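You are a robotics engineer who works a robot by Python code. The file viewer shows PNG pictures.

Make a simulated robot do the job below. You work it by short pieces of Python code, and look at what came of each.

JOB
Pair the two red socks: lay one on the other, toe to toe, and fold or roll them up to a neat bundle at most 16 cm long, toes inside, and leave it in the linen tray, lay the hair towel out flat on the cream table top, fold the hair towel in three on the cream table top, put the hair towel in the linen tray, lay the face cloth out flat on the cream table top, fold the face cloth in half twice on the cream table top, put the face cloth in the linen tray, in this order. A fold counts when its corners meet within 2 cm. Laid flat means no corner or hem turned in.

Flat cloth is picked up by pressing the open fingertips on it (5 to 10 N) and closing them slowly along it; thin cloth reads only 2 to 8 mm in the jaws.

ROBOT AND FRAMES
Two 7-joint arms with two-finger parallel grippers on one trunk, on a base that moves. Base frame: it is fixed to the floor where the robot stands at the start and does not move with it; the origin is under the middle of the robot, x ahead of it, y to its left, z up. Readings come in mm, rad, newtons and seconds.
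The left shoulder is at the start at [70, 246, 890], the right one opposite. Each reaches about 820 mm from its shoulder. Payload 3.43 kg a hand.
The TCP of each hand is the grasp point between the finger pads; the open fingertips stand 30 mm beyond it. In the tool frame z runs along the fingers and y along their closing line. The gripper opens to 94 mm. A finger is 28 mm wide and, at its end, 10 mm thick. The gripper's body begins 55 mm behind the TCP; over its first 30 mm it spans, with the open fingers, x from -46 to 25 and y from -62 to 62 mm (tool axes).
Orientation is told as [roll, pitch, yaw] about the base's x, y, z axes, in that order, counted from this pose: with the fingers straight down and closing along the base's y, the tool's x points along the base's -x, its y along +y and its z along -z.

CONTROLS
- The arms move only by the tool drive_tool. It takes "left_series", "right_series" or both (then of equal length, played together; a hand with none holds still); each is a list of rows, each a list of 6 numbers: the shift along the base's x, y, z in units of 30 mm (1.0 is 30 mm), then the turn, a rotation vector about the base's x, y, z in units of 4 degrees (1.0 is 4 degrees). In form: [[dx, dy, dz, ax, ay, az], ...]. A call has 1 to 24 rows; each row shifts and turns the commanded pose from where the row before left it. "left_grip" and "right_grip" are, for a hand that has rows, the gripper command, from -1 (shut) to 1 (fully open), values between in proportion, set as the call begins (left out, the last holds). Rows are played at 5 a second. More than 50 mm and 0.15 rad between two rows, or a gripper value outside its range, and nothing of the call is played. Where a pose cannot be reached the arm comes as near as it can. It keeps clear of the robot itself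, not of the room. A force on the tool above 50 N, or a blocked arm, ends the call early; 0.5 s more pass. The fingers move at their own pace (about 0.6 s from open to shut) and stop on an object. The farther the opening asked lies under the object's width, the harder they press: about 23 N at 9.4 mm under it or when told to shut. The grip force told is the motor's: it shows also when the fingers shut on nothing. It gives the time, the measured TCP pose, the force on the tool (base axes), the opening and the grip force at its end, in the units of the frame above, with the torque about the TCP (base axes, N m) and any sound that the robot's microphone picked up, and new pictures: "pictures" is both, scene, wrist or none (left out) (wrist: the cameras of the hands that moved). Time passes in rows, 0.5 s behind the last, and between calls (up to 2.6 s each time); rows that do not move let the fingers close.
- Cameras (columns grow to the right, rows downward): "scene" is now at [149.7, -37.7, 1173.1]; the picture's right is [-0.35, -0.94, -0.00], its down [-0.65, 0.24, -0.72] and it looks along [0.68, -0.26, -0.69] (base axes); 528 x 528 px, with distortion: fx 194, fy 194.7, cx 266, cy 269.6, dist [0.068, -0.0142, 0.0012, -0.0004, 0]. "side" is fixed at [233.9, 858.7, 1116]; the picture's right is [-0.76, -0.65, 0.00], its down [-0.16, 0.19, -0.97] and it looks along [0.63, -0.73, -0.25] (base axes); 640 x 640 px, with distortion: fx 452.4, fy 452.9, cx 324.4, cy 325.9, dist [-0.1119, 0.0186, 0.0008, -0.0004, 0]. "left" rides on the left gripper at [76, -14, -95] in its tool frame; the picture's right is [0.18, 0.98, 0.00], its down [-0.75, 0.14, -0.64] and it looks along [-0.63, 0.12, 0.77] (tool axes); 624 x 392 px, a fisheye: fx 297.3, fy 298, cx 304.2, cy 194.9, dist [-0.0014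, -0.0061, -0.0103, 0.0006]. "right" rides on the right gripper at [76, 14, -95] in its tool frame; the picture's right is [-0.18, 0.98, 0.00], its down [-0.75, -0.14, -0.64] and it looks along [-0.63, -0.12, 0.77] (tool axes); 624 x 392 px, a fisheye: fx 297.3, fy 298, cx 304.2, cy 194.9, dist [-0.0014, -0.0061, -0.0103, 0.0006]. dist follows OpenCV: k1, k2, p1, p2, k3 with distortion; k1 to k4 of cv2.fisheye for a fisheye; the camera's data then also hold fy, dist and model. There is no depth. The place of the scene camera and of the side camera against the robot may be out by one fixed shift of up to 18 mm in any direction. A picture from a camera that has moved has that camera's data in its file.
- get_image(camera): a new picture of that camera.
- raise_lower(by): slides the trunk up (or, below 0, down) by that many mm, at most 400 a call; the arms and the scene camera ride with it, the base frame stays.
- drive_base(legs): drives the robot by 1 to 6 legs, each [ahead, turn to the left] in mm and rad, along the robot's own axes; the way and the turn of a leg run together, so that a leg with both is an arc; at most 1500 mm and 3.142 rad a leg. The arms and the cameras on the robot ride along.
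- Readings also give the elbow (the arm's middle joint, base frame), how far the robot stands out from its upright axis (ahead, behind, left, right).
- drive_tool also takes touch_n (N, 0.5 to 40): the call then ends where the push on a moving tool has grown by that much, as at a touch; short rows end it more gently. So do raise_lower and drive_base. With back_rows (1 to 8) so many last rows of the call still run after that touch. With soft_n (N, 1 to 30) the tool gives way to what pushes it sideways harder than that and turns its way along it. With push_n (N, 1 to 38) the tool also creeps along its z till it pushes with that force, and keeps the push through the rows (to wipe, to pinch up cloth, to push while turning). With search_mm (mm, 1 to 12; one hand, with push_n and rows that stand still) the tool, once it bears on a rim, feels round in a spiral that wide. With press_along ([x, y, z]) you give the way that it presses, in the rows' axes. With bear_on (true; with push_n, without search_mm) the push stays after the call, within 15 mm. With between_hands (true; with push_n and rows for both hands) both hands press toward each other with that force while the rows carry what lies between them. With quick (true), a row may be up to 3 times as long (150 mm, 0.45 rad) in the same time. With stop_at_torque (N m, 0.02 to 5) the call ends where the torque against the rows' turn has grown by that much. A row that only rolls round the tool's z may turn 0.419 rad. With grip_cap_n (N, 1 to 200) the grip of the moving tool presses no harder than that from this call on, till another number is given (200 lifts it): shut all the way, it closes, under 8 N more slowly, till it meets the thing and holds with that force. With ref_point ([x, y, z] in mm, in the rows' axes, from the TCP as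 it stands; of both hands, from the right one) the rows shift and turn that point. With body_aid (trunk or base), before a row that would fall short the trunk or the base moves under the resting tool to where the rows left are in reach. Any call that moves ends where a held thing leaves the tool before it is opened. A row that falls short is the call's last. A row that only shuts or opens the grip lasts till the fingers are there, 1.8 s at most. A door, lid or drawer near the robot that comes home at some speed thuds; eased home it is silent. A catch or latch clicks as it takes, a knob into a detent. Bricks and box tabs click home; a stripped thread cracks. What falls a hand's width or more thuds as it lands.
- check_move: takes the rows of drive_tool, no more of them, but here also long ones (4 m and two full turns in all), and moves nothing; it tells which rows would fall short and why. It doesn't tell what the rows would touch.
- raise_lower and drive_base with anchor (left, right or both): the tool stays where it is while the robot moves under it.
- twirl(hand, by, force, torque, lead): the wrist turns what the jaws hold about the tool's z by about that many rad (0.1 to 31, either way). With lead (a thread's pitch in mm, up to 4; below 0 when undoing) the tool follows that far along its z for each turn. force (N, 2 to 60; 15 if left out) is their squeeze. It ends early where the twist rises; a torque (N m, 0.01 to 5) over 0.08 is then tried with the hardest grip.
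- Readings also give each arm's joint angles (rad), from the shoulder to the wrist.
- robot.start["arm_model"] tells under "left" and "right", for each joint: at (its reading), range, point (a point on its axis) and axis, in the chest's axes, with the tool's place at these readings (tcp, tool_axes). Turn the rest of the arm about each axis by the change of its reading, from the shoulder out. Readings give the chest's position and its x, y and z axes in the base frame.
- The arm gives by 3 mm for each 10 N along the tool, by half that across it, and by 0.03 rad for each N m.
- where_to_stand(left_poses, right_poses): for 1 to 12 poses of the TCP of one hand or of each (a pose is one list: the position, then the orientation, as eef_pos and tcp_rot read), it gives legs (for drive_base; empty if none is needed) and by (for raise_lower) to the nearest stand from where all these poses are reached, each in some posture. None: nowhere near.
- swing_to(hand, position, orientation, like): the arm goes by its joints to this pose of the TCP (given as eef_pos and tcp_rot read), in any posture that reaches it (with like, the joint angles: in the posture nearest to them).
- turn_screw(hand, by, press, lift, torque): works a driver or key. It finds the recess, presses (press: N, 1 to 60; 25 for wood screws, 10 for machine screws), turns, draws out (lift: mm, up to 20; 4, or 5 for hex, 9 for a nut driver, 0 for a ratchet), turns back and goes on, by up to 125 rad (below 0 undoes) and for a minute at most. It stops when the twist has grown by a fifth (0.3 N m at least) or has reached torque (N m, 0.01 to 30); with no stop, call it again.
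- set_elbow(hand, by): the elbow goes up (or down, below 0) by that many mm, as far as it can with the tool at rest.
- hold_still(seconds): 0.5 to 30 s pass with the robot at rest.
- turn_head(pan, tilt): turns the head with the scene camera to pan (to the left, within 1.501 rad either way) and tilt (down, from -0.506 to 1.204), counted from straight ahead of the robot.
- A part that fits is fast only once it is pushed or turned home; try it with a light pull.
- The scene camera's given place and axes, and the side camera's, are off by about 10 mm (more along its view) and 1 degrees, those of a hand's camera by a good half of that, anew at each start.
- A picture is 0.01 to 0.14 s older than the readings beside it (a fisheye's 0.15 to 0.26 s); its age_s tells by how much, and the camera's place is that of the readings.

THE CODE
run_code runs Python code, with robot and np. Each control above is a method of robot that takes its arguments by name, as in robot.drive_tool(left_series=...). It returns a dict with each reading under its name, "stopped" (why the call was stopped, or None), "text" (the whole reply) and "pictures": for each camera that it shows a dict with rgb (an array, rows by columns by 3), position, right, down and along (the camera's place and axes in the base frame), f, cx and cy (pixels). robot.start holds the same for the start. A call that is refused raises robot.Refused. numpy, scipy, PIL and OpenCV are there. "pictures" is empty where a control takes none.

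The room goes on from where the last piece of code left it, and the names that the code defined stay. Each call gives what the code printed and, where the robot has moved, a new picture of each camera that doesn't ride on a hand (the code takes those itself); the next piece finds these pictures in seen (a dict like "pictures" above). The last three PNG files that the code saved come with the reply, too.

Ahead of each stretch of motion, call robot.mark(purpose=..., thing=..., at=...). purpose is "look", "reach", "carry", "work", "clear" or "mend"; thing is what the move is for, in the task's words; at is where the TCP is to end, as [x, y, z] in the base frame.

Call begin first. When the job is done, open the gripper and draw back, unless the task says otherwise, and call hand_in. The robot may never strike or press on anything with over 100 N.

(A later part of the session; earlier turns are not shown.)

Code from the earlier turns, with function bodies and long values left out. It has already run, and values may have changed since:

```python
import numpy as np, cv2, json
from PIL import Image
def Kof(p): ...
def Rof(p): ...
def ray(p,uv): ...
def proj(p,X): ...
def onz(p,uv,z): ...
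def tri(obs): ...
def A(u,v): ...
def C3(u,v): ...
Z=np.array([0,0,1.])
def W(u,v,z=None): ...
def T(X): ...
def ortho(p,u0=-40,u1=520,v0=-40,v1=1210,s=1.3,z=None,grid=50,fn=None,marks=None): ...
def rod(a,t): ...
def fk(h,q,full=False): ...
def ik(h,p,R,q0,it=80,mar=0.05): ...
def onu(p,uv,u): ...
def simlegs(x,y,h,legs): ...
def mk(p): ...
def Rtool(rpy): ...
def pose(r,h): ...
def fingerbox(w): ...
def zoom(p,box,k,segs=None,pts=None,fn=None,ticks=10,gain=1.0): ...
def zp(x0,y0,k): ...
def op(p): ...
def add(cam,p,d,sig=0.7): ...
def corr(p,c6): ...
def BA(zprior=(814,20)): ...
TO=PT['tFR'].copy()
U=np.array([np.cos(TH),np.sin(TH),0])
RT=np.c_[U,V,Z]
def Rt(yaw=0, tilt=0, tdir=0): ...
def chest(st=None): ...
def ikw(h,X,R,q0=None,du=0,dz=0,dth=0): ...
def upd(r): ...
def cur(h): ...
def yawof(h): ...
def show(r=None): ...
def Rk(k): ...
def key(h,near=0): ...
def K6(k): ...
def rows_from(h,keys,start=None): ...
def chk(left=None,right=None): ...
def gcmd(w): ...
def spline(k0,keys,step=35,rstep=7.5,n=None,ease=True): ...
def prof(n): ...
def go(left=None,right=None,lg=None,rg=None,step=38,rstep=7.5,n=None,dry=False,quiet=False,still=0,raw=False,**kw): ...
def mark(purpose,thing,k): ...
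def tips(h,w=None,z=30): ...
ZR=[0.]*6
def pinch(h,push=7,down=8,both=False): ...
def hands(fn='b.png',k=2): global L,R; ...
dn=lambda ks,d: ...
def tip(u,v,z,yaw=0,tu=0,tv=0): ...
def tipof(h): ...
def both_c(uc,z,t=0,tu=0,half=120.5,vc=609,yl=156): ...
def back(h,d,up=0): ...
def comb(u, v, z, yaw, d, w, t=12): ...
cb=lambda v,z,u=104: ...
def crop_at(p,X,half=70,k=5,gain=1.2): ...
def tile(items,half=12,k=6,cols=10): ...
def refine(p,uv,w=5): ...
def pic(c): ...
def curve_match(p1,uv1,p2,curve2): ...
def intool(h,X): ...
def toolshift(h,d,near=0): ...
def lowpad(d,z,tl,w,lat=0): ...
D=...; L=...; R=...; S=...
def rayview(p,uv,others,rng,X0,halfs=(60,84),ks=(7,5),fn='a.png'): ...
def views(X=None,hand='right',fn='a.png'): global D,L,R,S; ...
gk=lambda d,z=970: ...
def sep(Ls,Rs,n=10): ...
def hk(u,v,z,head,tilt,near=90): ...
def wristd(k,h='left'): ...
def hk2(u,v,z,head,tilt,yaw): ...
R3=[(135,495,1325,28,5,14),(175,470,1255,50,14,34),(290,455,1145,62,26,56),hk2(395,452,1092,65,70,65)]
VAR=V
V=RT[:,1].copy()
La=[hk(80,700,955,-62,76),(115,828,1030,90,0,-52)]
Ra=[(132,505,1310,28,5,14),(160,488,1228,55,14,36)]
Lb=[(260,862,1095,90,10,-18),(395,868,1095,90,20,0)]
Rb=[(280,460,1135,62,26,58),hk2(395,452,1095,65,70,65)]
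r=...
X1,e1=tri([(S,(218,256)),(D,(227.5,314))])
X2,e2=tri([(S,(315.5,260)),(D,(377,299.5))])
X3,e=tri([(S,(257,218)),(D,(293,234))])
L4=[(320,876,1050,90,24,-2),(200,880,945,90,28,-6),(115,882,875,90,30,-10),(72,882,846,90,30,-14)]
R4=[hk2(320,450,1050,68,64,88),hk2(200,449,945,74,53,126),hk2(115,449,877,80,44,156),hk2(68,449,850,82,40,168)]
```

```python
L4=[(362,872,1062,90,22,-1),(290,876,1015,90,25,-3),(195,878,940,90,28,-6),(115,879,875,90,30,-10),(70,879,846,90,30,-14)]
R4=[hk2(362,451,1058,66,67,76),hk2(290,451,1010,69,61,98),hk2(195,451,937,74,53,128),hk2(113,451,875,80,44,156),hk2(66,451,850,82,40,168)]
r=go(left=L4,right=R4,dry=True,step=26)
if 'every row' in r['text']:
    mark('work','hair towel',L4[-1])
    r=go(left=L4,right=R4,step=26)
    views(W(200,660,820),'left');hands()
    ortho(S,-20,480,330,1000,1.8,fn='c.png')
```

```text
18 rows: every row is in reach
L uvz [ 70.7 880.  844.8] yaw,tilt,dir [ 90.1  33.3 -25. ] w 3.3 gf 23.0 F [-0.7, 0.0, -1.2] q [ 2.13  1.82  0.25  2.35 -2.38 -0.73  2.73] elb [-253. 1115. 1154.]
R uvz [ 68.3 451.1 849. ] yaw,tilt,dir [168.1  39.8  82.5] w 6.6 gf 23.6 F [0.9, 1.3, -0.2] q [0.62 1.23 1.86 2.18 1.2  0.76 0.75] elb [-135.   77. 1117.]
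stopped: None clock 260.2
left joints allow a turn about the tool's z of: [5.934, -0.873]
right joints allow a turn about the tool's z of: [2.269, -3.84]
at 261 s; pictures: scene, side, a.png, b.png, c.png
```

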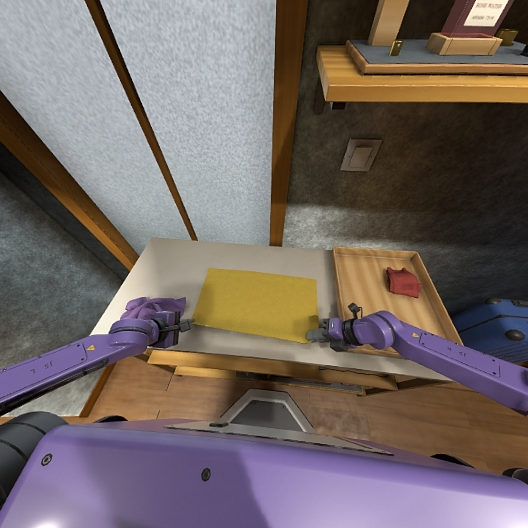

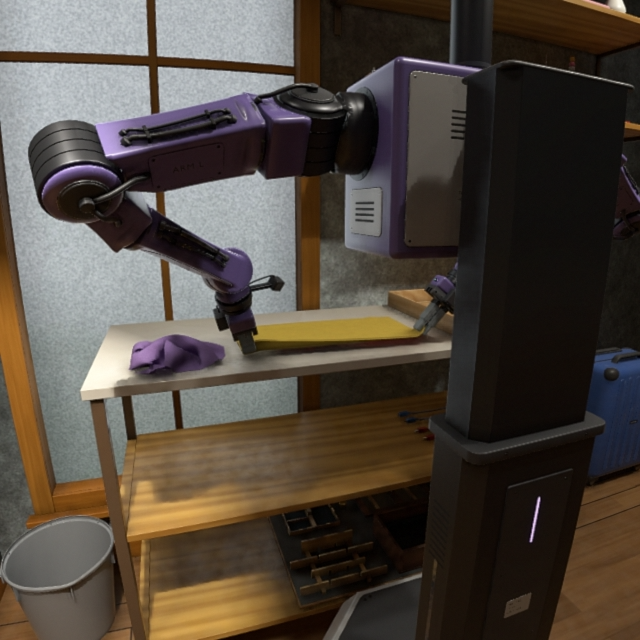

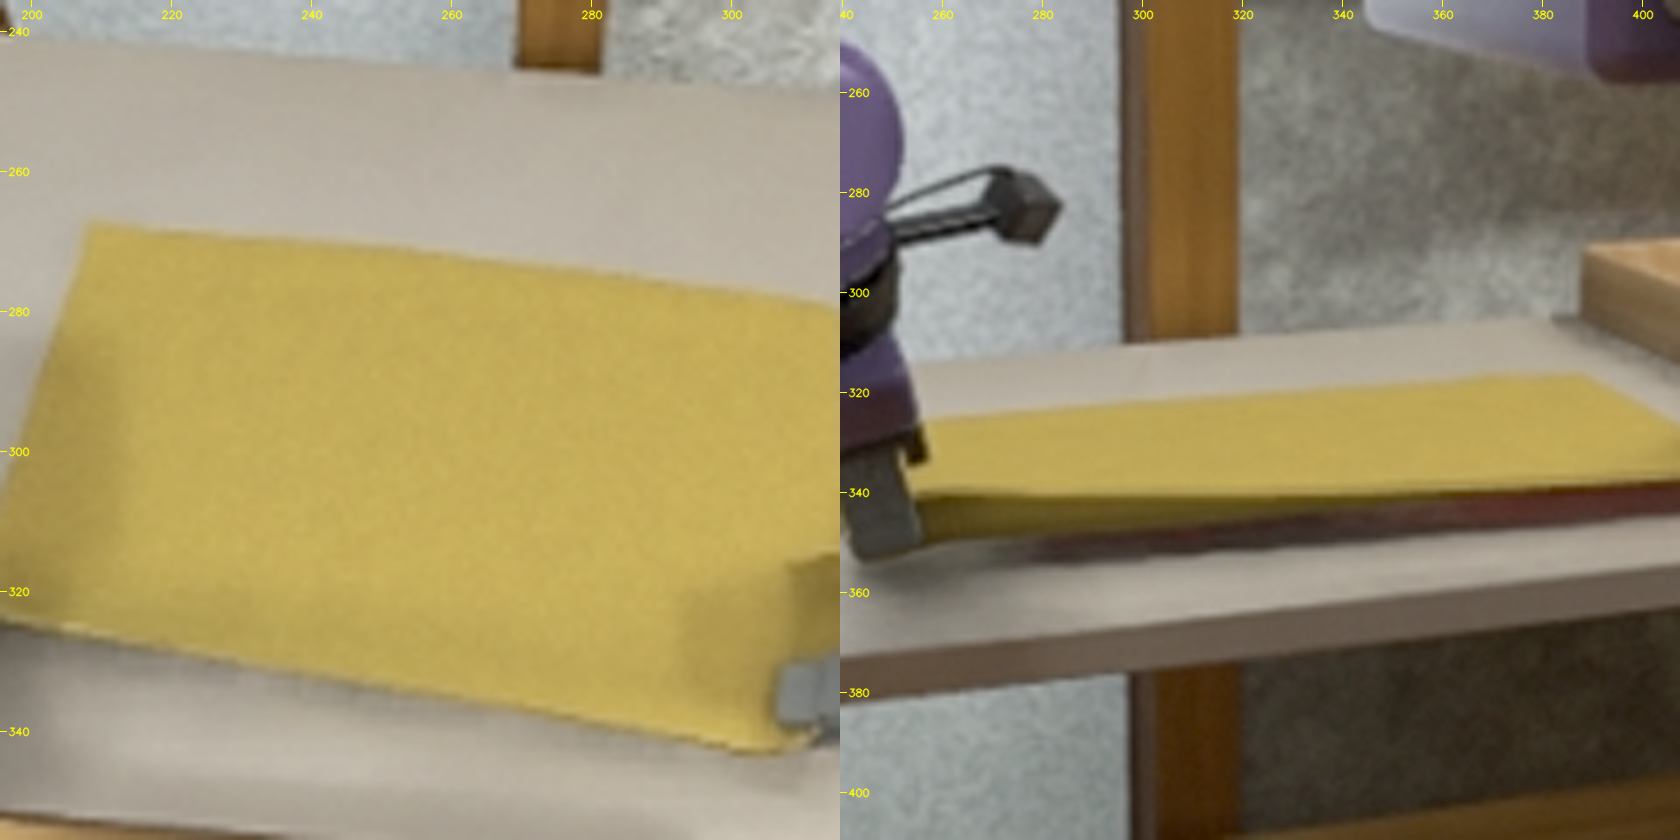

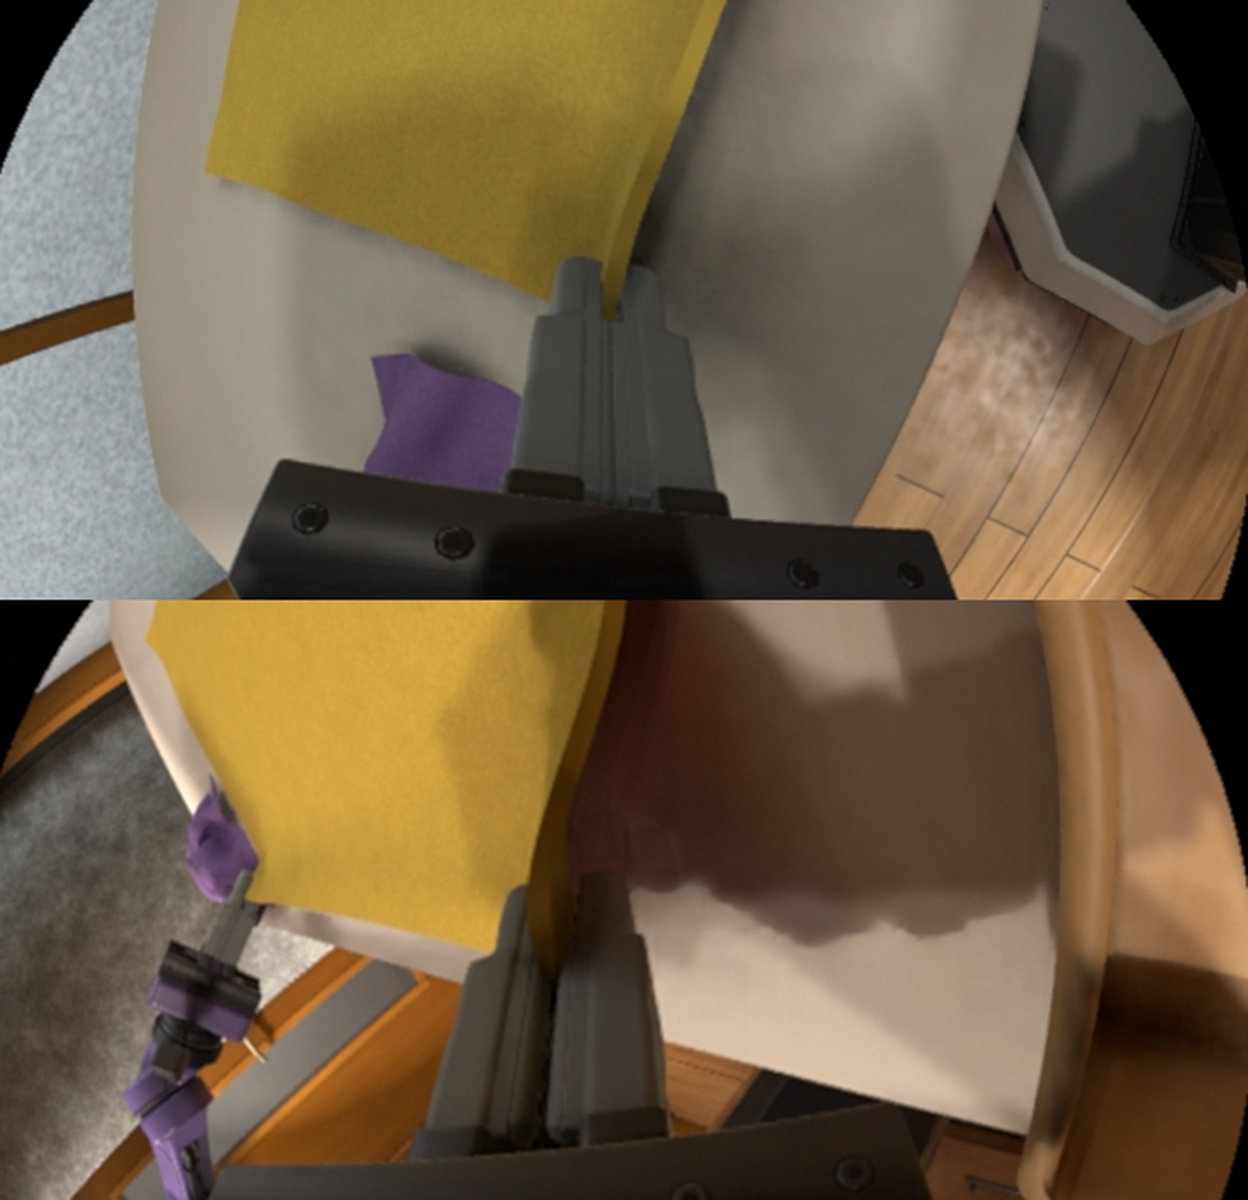

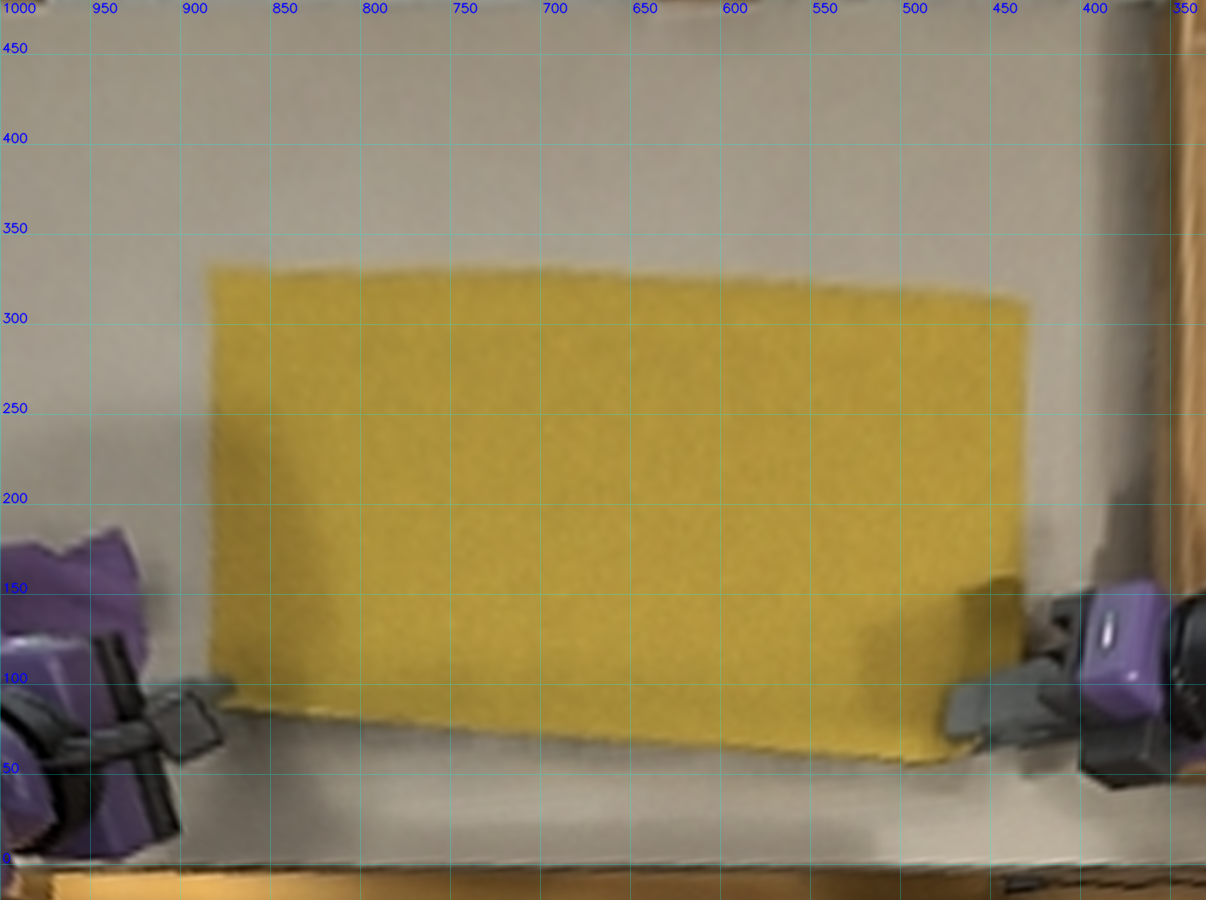

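```python
def foldkeys(u,v0,v1,yaw,tu,H=85,zs=806,ze=814):
    c=(v0+v1)/2;rr_=(v1-v0)/2
    return [tip(u,c-rr_*np.cos(a_),zs+(ze-zs)*a_/np.pi+H*np.sin(a_),yaw,tu,0) for a_ in np.radians([40,90,140,180])]
Lrel=[(52,905,852,90,26,-14),(110,900,930,40,10,-5),(220,740,960,-70,8,0),tip(285,480,880,-180,12,0)]
Rrel=[hk2(62,425,868,82,38,168),(70,435,915,175,6,15),(80,450,910,180,8,5),tip(85,462,870,180,10,0)]
go(left=Lrel,right=Rrel,dry=True)
for tu in(0,10,18):
    Lf=[tip(288,463,806,-180,tu,0)]+foldkeys(288,463,660,-180,tu)+[tip(290,760,830,-180,tu,10),tip(298,828,850,-180,tu,0),tip(298,828,806,-180,tu,0)]+foldkeys(298,828,610,-180,tu)+[tip(295,510,830,-180,tu,-10)]
    Rf=[tip(85,463,806,180,tu,0)]+foldkeys(85,463,660,180,tu)+[tip(87,760,830,180,tu,10),tip(95,828,850,180,tu,0),tip(95,828,806,180,tu,0)]+foldkeys(95,828,610,180,tu)+[tip(92,510,830,180,tu,-10)]
    print(tu,end=' ');chk(left=Lrel+Lf,right=Rrel+Rf)
```

```text
45 rows: every row is in reach
0 left hand would fall short: row 5, 6 (row 5: joint 2 at its end (1 is at the shoulder); short by 34.0 mm and 0.087 rad; another posture of the arm reaches the last pose; with body_aid the robot looks for a place from which the rows are in reach)
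right hand would fall short: row 11, 12, 13 (row 11: the arm would meet the robot's body; short by 24.0 mm and 0.052 rad; another posture of the arm reaches the last pose; with body_aid the robot looks for a place from which the rows are in reach)
10 left hand would fall short: row 5 (row 5: the arm would meet the robot's body; short by 8.0 mm and 0.0 rad; another posture of the arm reaches the last pose; with body_aid the robot looks for a place from which the rows are in reach)
right hand would fall short: row 11, 12, 13 (row 11: the arm would meet the robot's body; short by 21.0 mm and 0.052 rad; another posture of the arm reaches the last pose; with body_aid the robot looks for a place from which the rows are in reach)
18 right hand would fall short: row 11, 12, 13 (row 11: the arm would meet the robot's body; short by 22.0 mm and 0.052 rad; another posture of the arm reaches the last pose; with body_aid the robot looks for a place from which the rows are in reach)
at 261 s; pictures: scene, side
```

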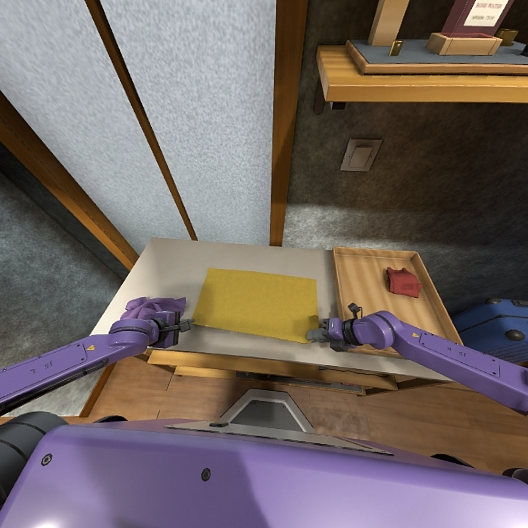

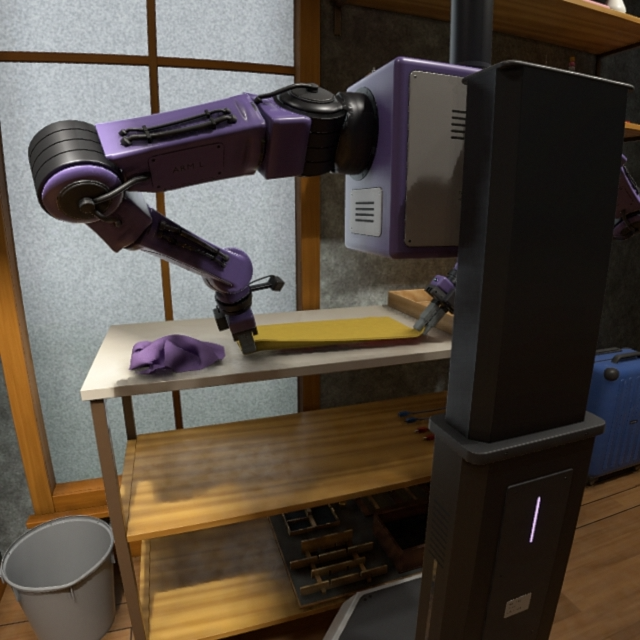

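```python
def up(ks,dz): return [np.array(K6(k),float)+[0,0,dz,0,0,0] for k in ks]
for dz in(70,120,170):
  for tu in(0,10):
    Lf=[tip(288,463,806,-180,tu,0)]+foldkeys(288,463,660,-180,tu)+[tip(290,760,830,-180,tu,10),tip(298,828,850,-180,tu,0),tip(298,828,806,-180,tu,0)]+foldkeys(298,828,610,-180,tu)+[tip(295,510,830,-180,tu,-10)]
    Rf=[tip(85,463,806,180,tu,0)]+foldkeys(85,463,660,180,tu)+[tip(87,760,830,180,tu,10),tip(95,828,850,180,tu,0),tip(95,828,806,180,tu,0)]+foldkeys(95,828,610,180,tu)+[tip(92,510,830,180,tu,-10)]
    print(dz,tu,end=' ');chk(left=Lrel[:3]+up(Lrel[3:]+Lf,dz),right=Rrel[:3]+up(Rrel[3:]+Rf,dz))
```

```text
70 0 left hand would fall short: row 5, 6 (row 5: joint 2 at its end (1 is at the shoulder); short by 17.0 mm and 0.052 rad; another posture of the arm reaches the last pose; with body_aid the robot looks for a place from which the rows are in reach)
right hand would fall short: row 11, 12, 13 (row 11: the arm would meet the robot's body; short by 16.0 mm and 0.035 rad; another posture of the arm reaches the last pose; with body_aid the robot looks for a place from which the rows are in reach)
70 10 right hand would fall short: row 11, 12, 13 (row 11: the arm would meet the robot's body; short by 12.0 mm and 0.035 rad; another posture of the arm reaches the last pose; with body_aid the robot looks for a place from which the rows are in reach)
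120 0 left hand would fall short: row 5 (row 5: joint 2 at its end (1 is at the shoulder); short by 8.0 mm and 0.017 rad; another posture of the arm reaches the last pose; with body_aid the robot looks for a place from which the rows are in reach)
right hand would fall short: row 11, 12, 13 (row 11: the arm would meet the robot's body; short by 12.0 mm and 0.035 rad; another posture of the arm reaches the last pose; with body_aid the robot looks for a place from which the rows are in reach)
120 10 right hand would fall short: row 11, 12 (row 11: joint 2 at its end (1 is at the shoulder); short by 8.0 mm and 0.017 rad; another posture of the arm reaches the last pose; with body_aid the robot looks for a place from which the rows are in reach)
170 0 right hand would fall short: row 11, 12 (row 11: joint 2 at its end (1 is at the shoulder); short by 9.0 mm and 0.017 rad; another posture of the arm reaches the last pose; with body_aid the robot looks for a place from which the rows are in reach)
170 10 right hand would fall short: row 11, 12 (row 11: joint 2 at its end (1 is at the shoulder); short by 8.0 mm and 0.017 rad; another posture of the arm reaches the last pose; with body_aid the robot looks for a place from which the rows are in reach)
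at 261 s; pictures: scene, side
```

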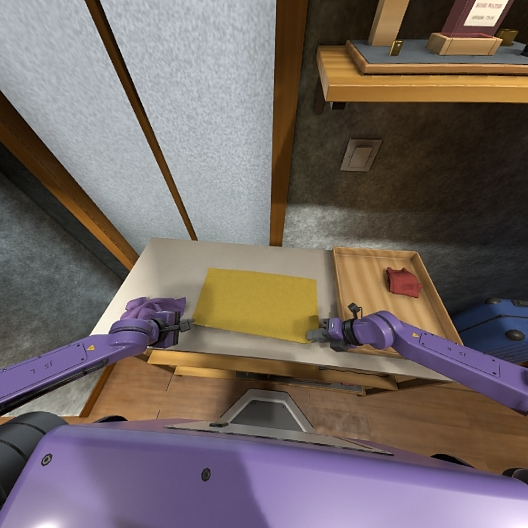

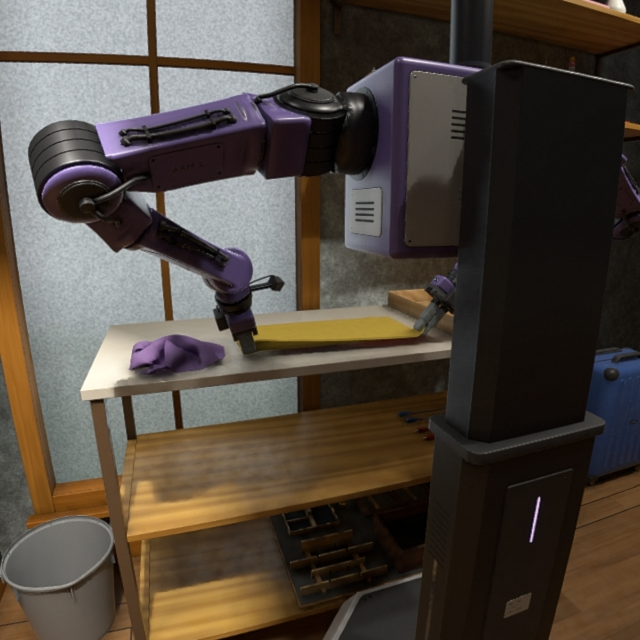

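```python
Lrel=[(52,902,850,90,27,-14)];Rrel=[hk2(62,424,866,82,38,168)]
Lgo=[(70,885,905,75,18,-8),(95,760,945,45,6,0),(88,560,925,12,0,0),tip(84,466,860,0,0,0)]
Rgo=[(85,428,915,174,6,18),(210,450,930,178,6,4),tip(284,463,860,180,5,0)]
r=go(left=Lrel+Lgo,right=Rrel+Rgo,dry=True)
if 'every row' in r['text']:
    mark('clear','hair towel',Lrel[-1])
    r=upd(robot.drive_tool(left_series=[ZR],right_series=[ZR],left_grip=gcmd(22),right_grip=gcmd(26)))
    r=go(left=Lrel,right=Rrel,n=3,quiet=True)
    mark('reach','hair towel',Lgo[-1])
    r=go(left=Lgo,right=Rgo,lg=52,rg=52)
    views(W(200,660,820),'left');hands()
    ortho(S,-20,480,330,1000,1.8,z=804,fn='c.png')
```

```text
20 rows: every row is in reach
L uvz [ 82.5 464.4 888.4] yaw,tilt,dir [ 0.4  0.4 45.4] w 52.2 gf 0.1 F [-0.2, 0.2, 0.2] q [ 1.62 -0.12  1.17  1.54 -1.12 -1.38  2.03] elb [  69.  771. 1212.]
R uvz [281.2 463.1 890.4] yaw,tilt,dir [-179.9    4.7   -2. ] w 51.8 gf 0.1 F [0.2, -0.1, 1.1] q [1.22 0.52 1.69 1.43 0.69 1.71 0.39] elb [  37.  221. 1121.]
stopped: None clock 267.1
left joints allow a turn about the tool's z of: [5.061, -1.222]
right joints allow a turn about the tool's z of: [3.142, -3.491]
at 267 s; pictures: scene, side, a.png, b.png, c.png
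```

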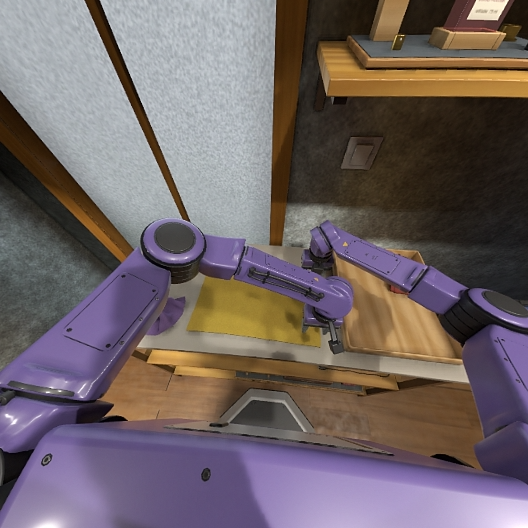

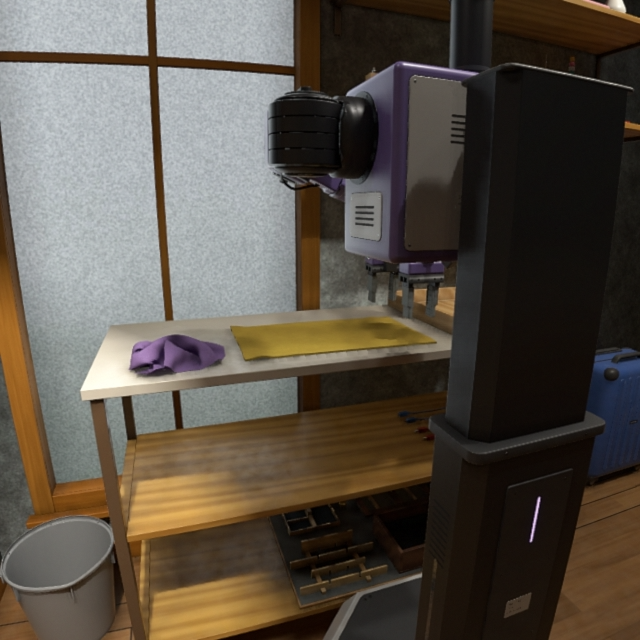

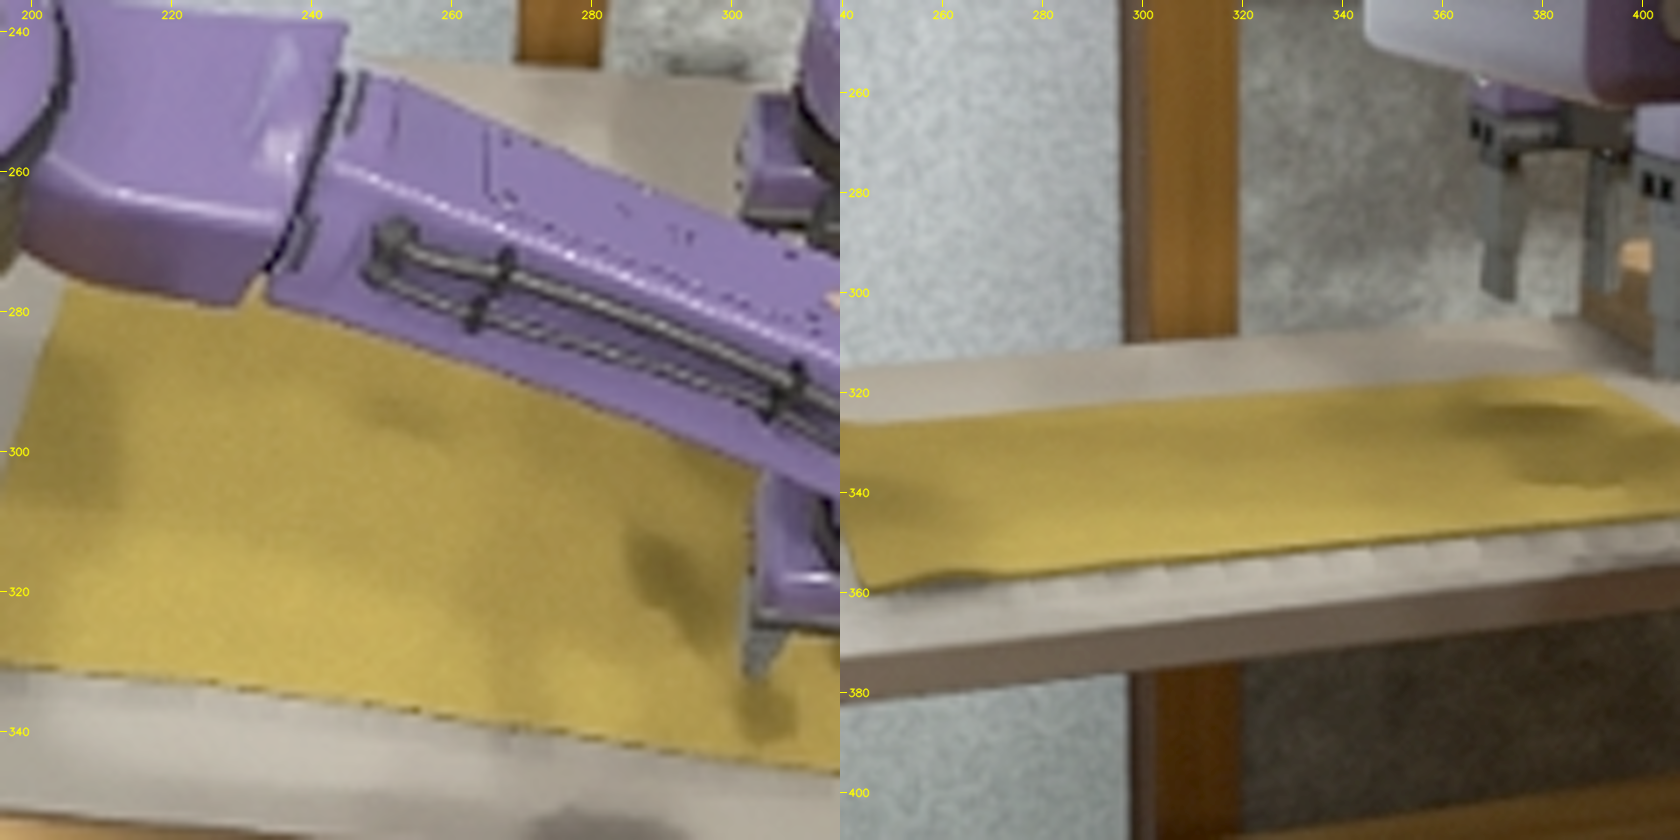

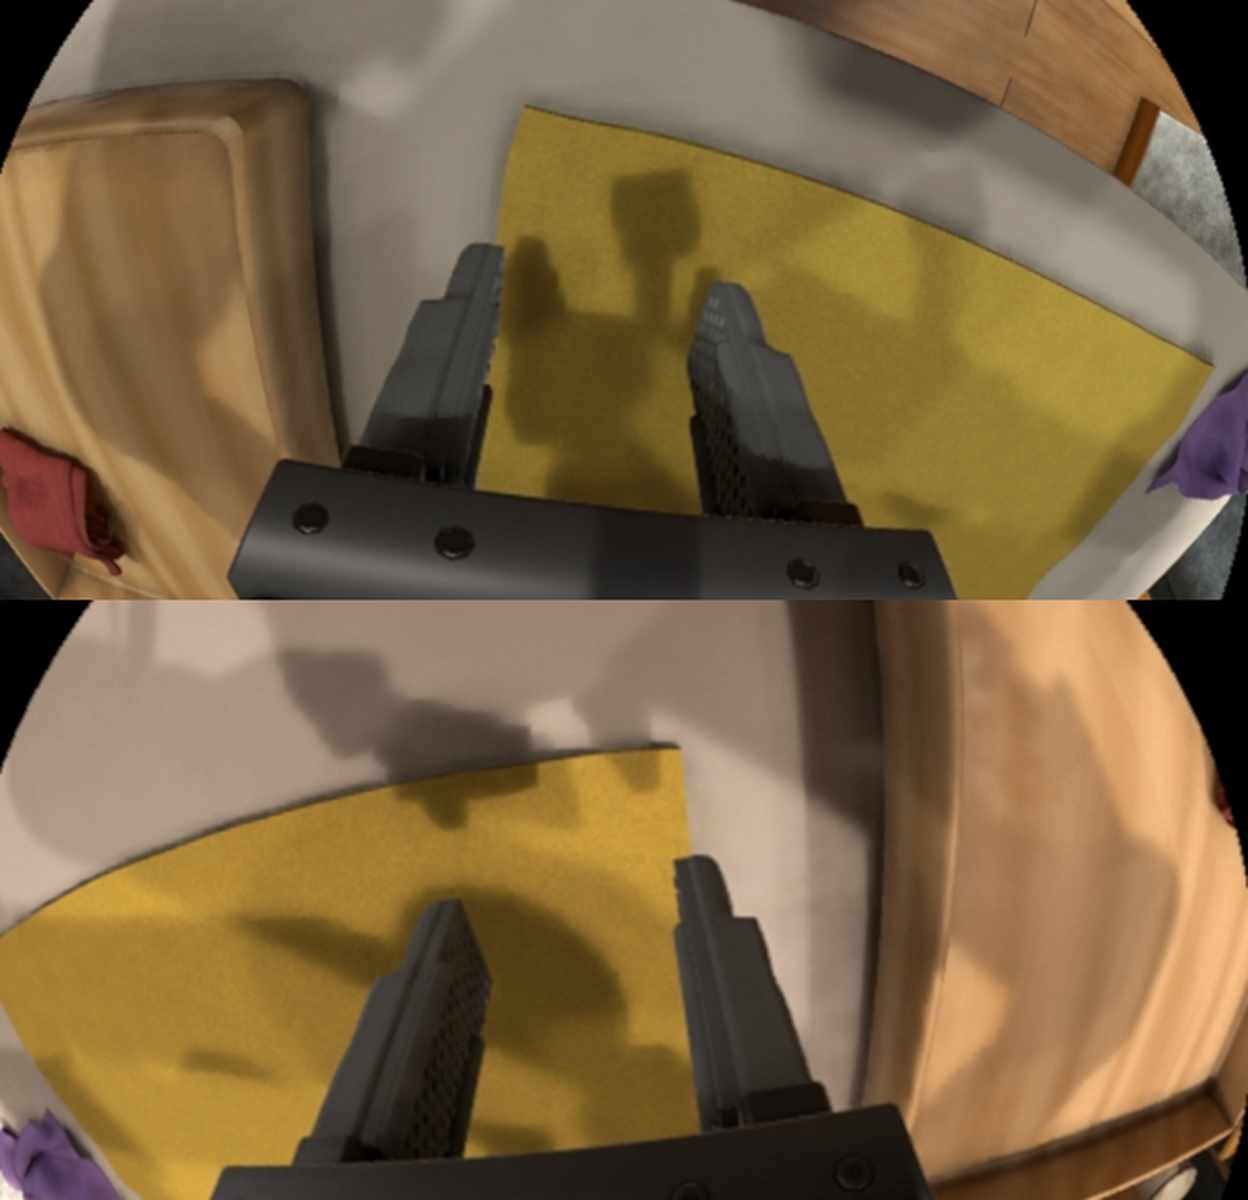

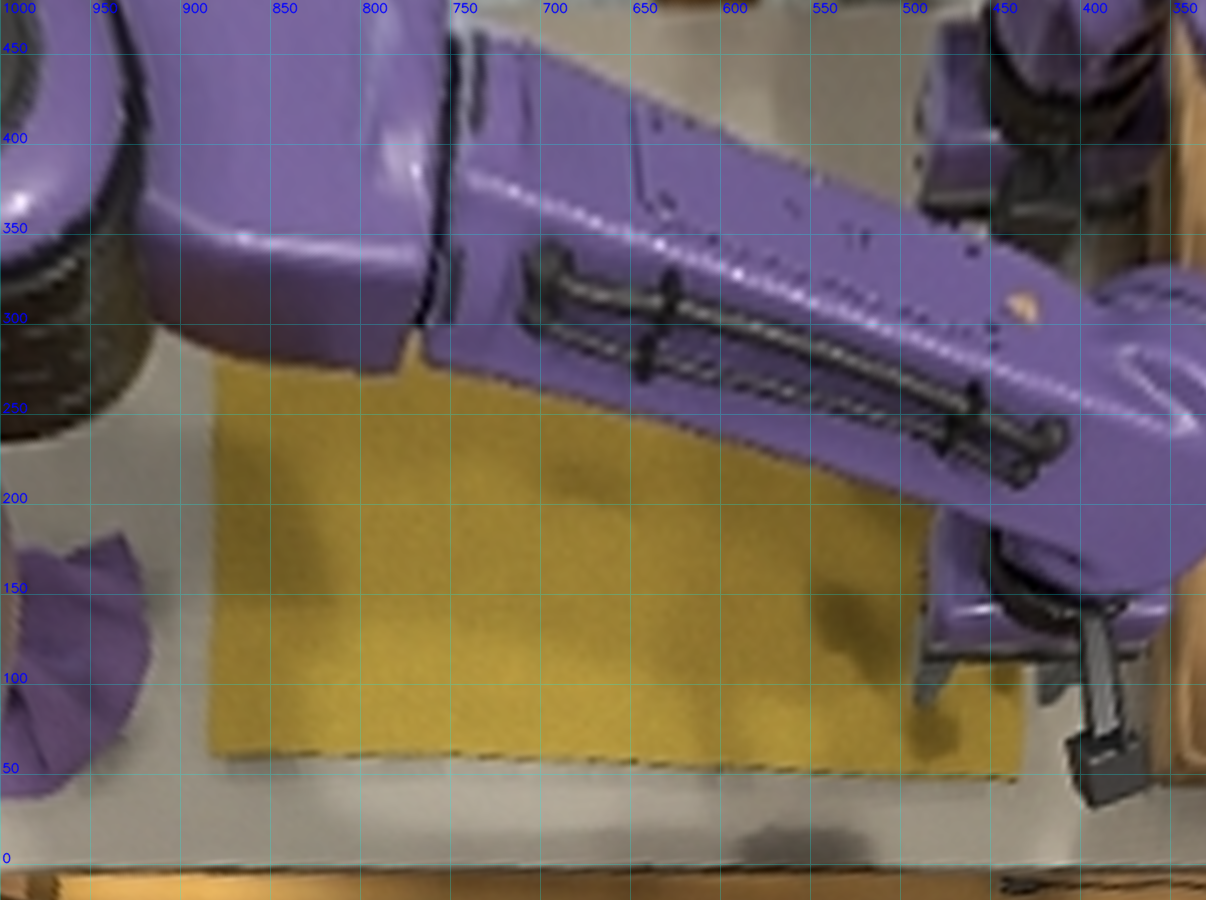

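```python
cB=T(onz(L,(263,53.5),805))[0];cC=T(onz(R,(340,73.5),805))[0];cA=T(onz(L,(606,182.5),805))[0]
print(cB.round(1),cC.round(1),cA.round(1))
print(T(onz(L,[(249,120),(239,240)],805)).round(1),T(onz(R,[(344,125),(350,260)],805)).round(1))
print(T(onz(L,[(350,73),(450,107),(550,152)],805)).round(1),T(onz(R,[(250,84),(150,105),(50,138)],805)).round(1))
Image.fromarray(np.vstack([ortho(L,20,200,340,900,2,z=805),ortho(R,180,360,340,900,2,z=805)])[np.r_[360:720,0:360]]).save('c.png')
```

```text
[ 46.  434.8 805. ] [309.8 428.9 805. ] [ 60.1 870.6 805. ]
[[ 93.7 431.5 805. ]
 [218.5 431.5 805. ]] [[274.8 431.2 805. ]
 [144.8 439.8 805. ]]
[[ 48.3 490.6 805. ]
 [ 52.7 568.9 805. ]
 [ 57.9 702.7 805. ]] [[313.8 485.3 805. ]
 [318.7 559.3 805. ]
 [326.1 680.3 805. ]]
at 267 s; pictures: c.png
```

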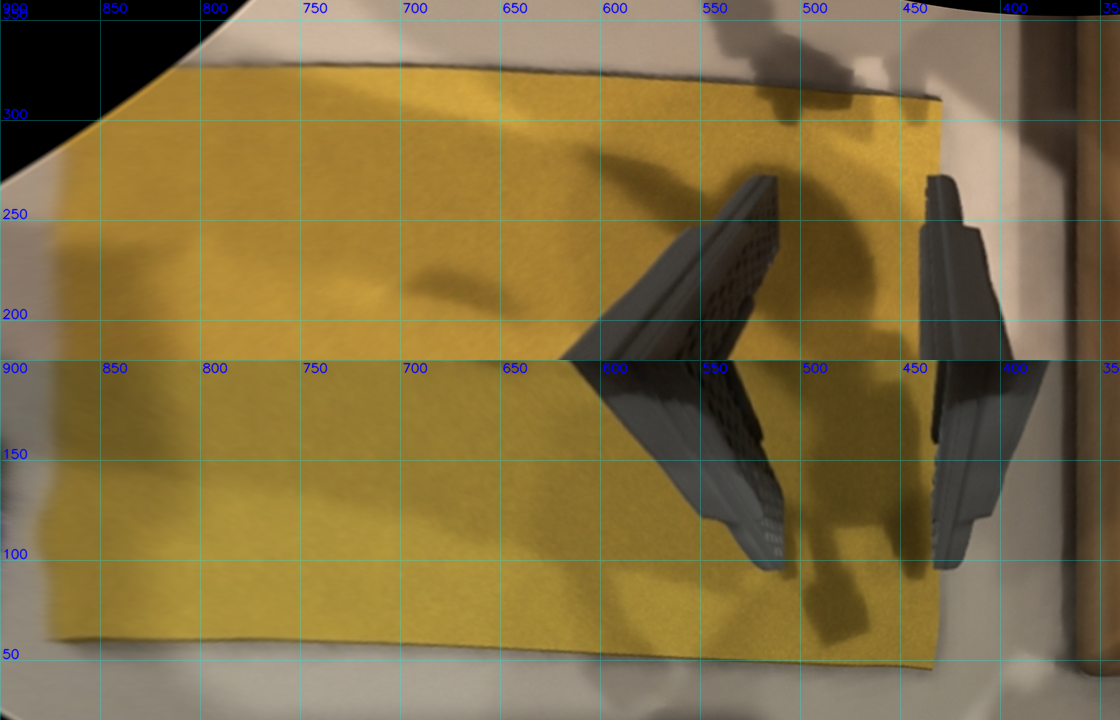

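```python
kl=tip(76,468,813,0,0,0);kr=tip(280,464.5,814,180,3,0)
mark('reach','hair towel',kl-[0,0,10,0,0,0])
r=go(left=[kl],right=[kr],n=3,quiet=True)
r=pinch('left',push=7,down=6,both=True)
views(W(200,500,820),'left');hands()
```

```text
touch [array([ 75. , 467.4, 835.4]), array([278.3, 466.9, 835.6])] [[-0.3, 0.2, 1.8], [-0.1, -0.1, 1.3]] True
L uvz [ 74.3 468.1 834.4] yaw,tilt,dir [-0.1  0.1 89.9] w 6.2 gf 9.0 F [-0.2, 0.7, 7.2] q [ 1.52 -0.16  1.08  1.47 -1.22 -1.28  2.  ] elb [  67.  766. 1183.]
R uvz [277.5 465.9 834.4] yaw,tilt,dir [-179.9    3.4    6.9] w 4.6 gf 22.3 F [0.8, 0.2, 6.8] q [1.13 0.47 1.68 1.31 0.7  1.6  0.39] elb [  34.  235. 1097.]
stopped: None clock 276.4
left joints allow a turn about the tool's z of: [5.061, -1.047]
right joints allow a turn about the tool's z of: [3.142, -3.491]
at 276 s; pictures: scene, side, a.png, b.png
```

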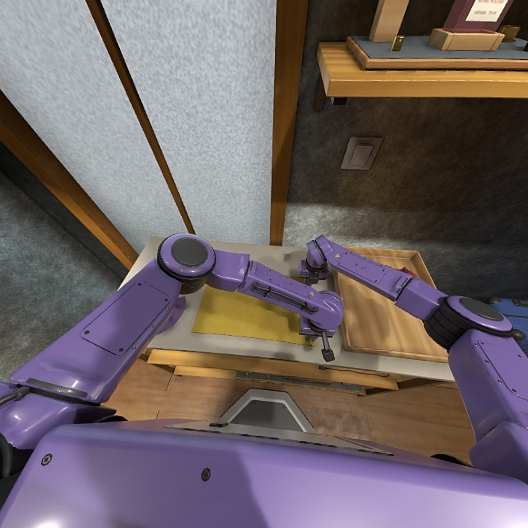

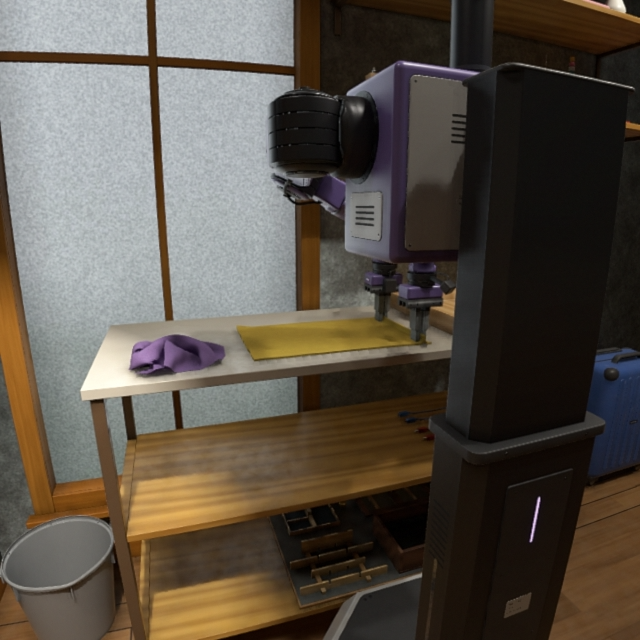

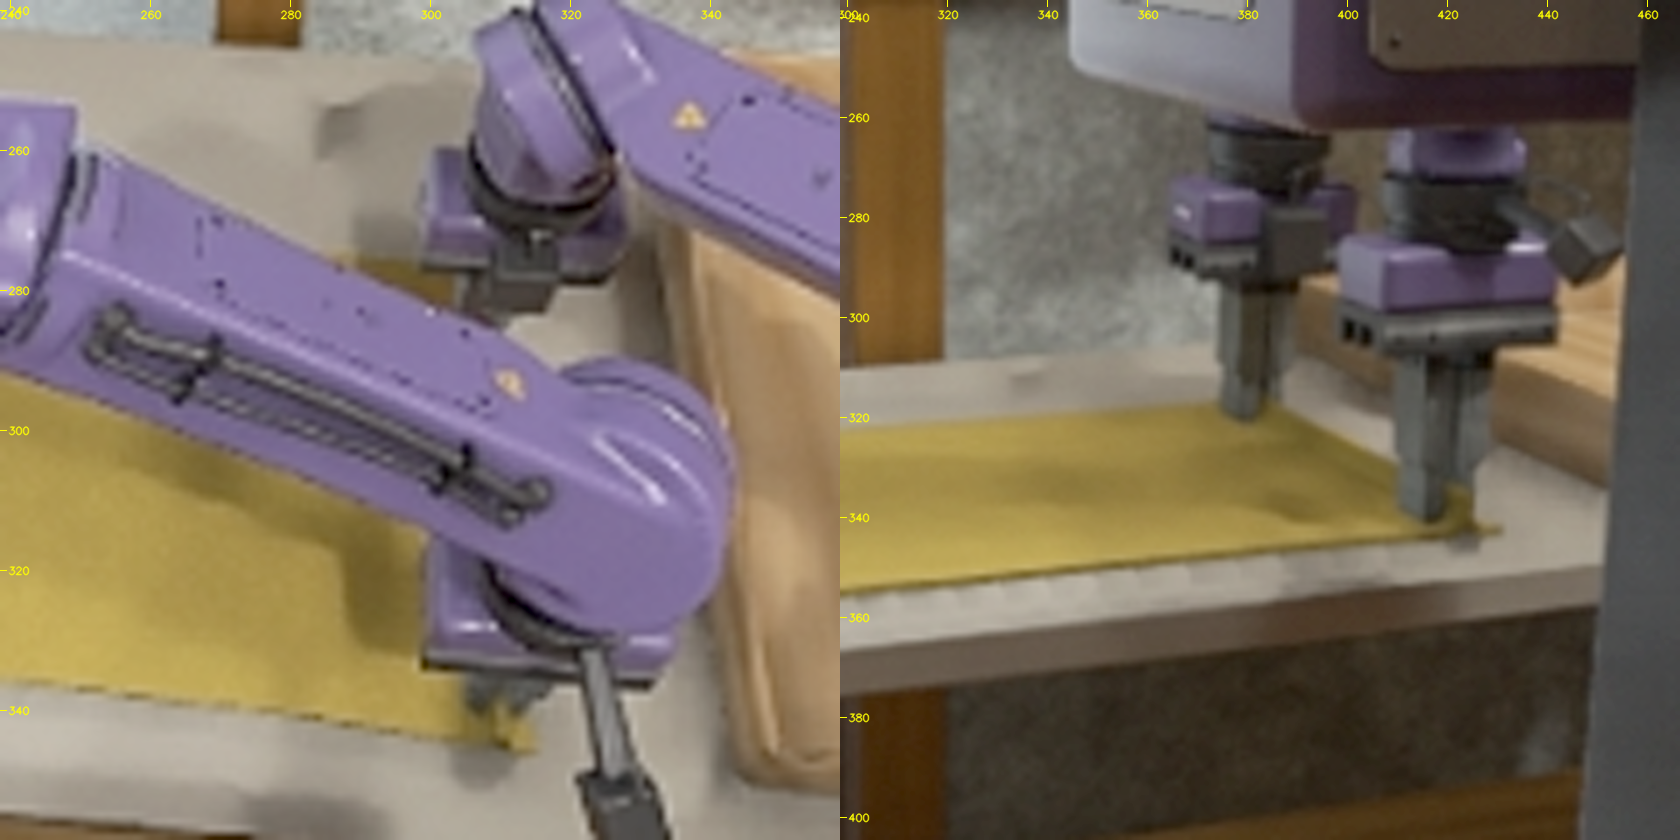

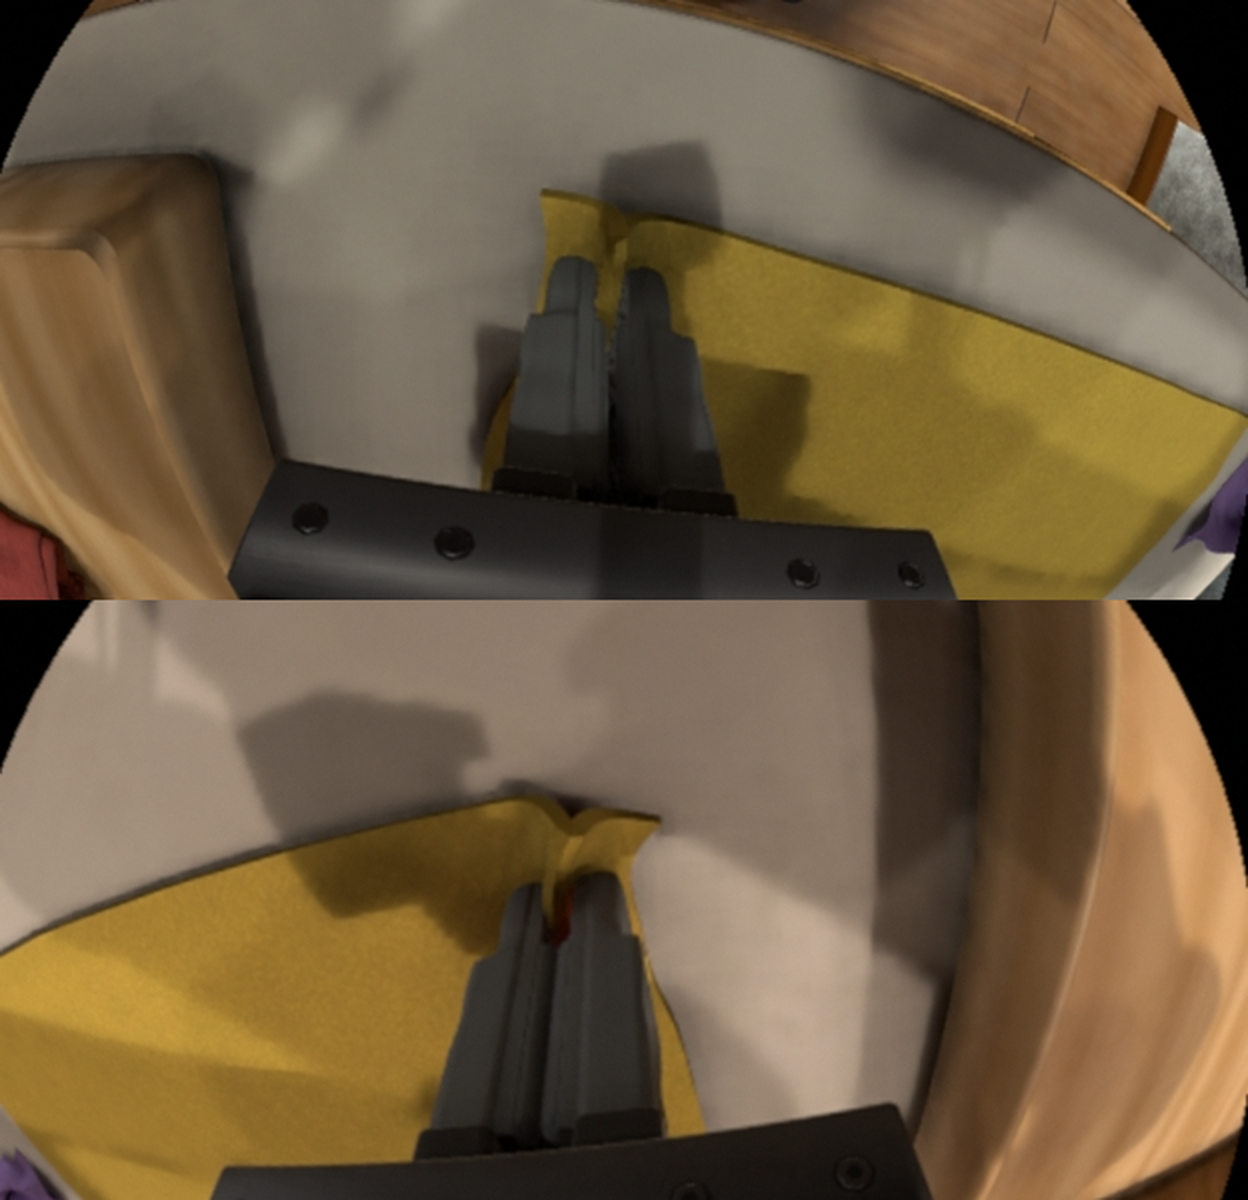

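```python
def arc(u0,u1,v0,v1,yaw,tu0,tu1,H=80,zs=810,ze=822,angs=(35,70,110,145,180)):
    c=(v0+v1)/2;rr_=(v1-v0)/2;o=[]
    for a_ in np.radians(angs):
        f_=(1-np.cos(a_))/2
        o.append(tip(u0+(u1-u0)*f_,c-rr_*np.cos(a_),zs+(ze-zs)*a_/np.pi+H*np.sin(a_),yaw,tu0+(tu1-tu0)*f_,0))
    return o
Lk=[tip(75,455,811,0,0,0),tip(75,430,814,0,0,0)]+arc(75,88,430,617,0,0,0)
Rk_=[tip(279,453,811,180,3,0),tip(279,428,814,180,3,0)]+arc(279,294,428,612,180,3,10)
r=go(left=Lk,right=Rk_,dry=True,step=20)
if 'every row' in r['text']:
    mark('work','hair towel',Lk[-1])
    r=go(left=Lk,right=Rk_,step=20,grip_cap_n=200)
    views(W(200,600,820),'left');hands()
    Image.fromarray(np.vstack([ortho(R,190,370,400,900,2.4,z=805),ortho(L,10,190,400,900,2.4,z=805)])).save('c.png')
```

```text
18 rows: every row is in reach
L uvz [ 89.1 616.3 848.9] yaw,tilt,dir [ -0.    0.5 -63.4] w 5.3 gf 23.0 F [-0.2, -1.7, 2.9] q [ 1.63  0.34  1.01  1.92 -1.38 -1.22  1.94] elb [  67.  906. 1210.]
R uvz [289.7 612.3 848.2] yaw,tilt,dir [179.8   9.6  -1.9] w 4.7 gf 23.4 F [-0.5, 1.9, 2.8] q [1.17 0.06 1.65 1.04 0.58 1.58 0.56] elb [  56.  354. 1097.]
stopped: None clock 280.8
left joints allow a turn about the tool's z of: [4.887, -1.047]
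right joints allow a turn about the tool's z of: [2.967, -3.665]
at 281 s; pictures: scene, side, a.png, b.png, c.png
```

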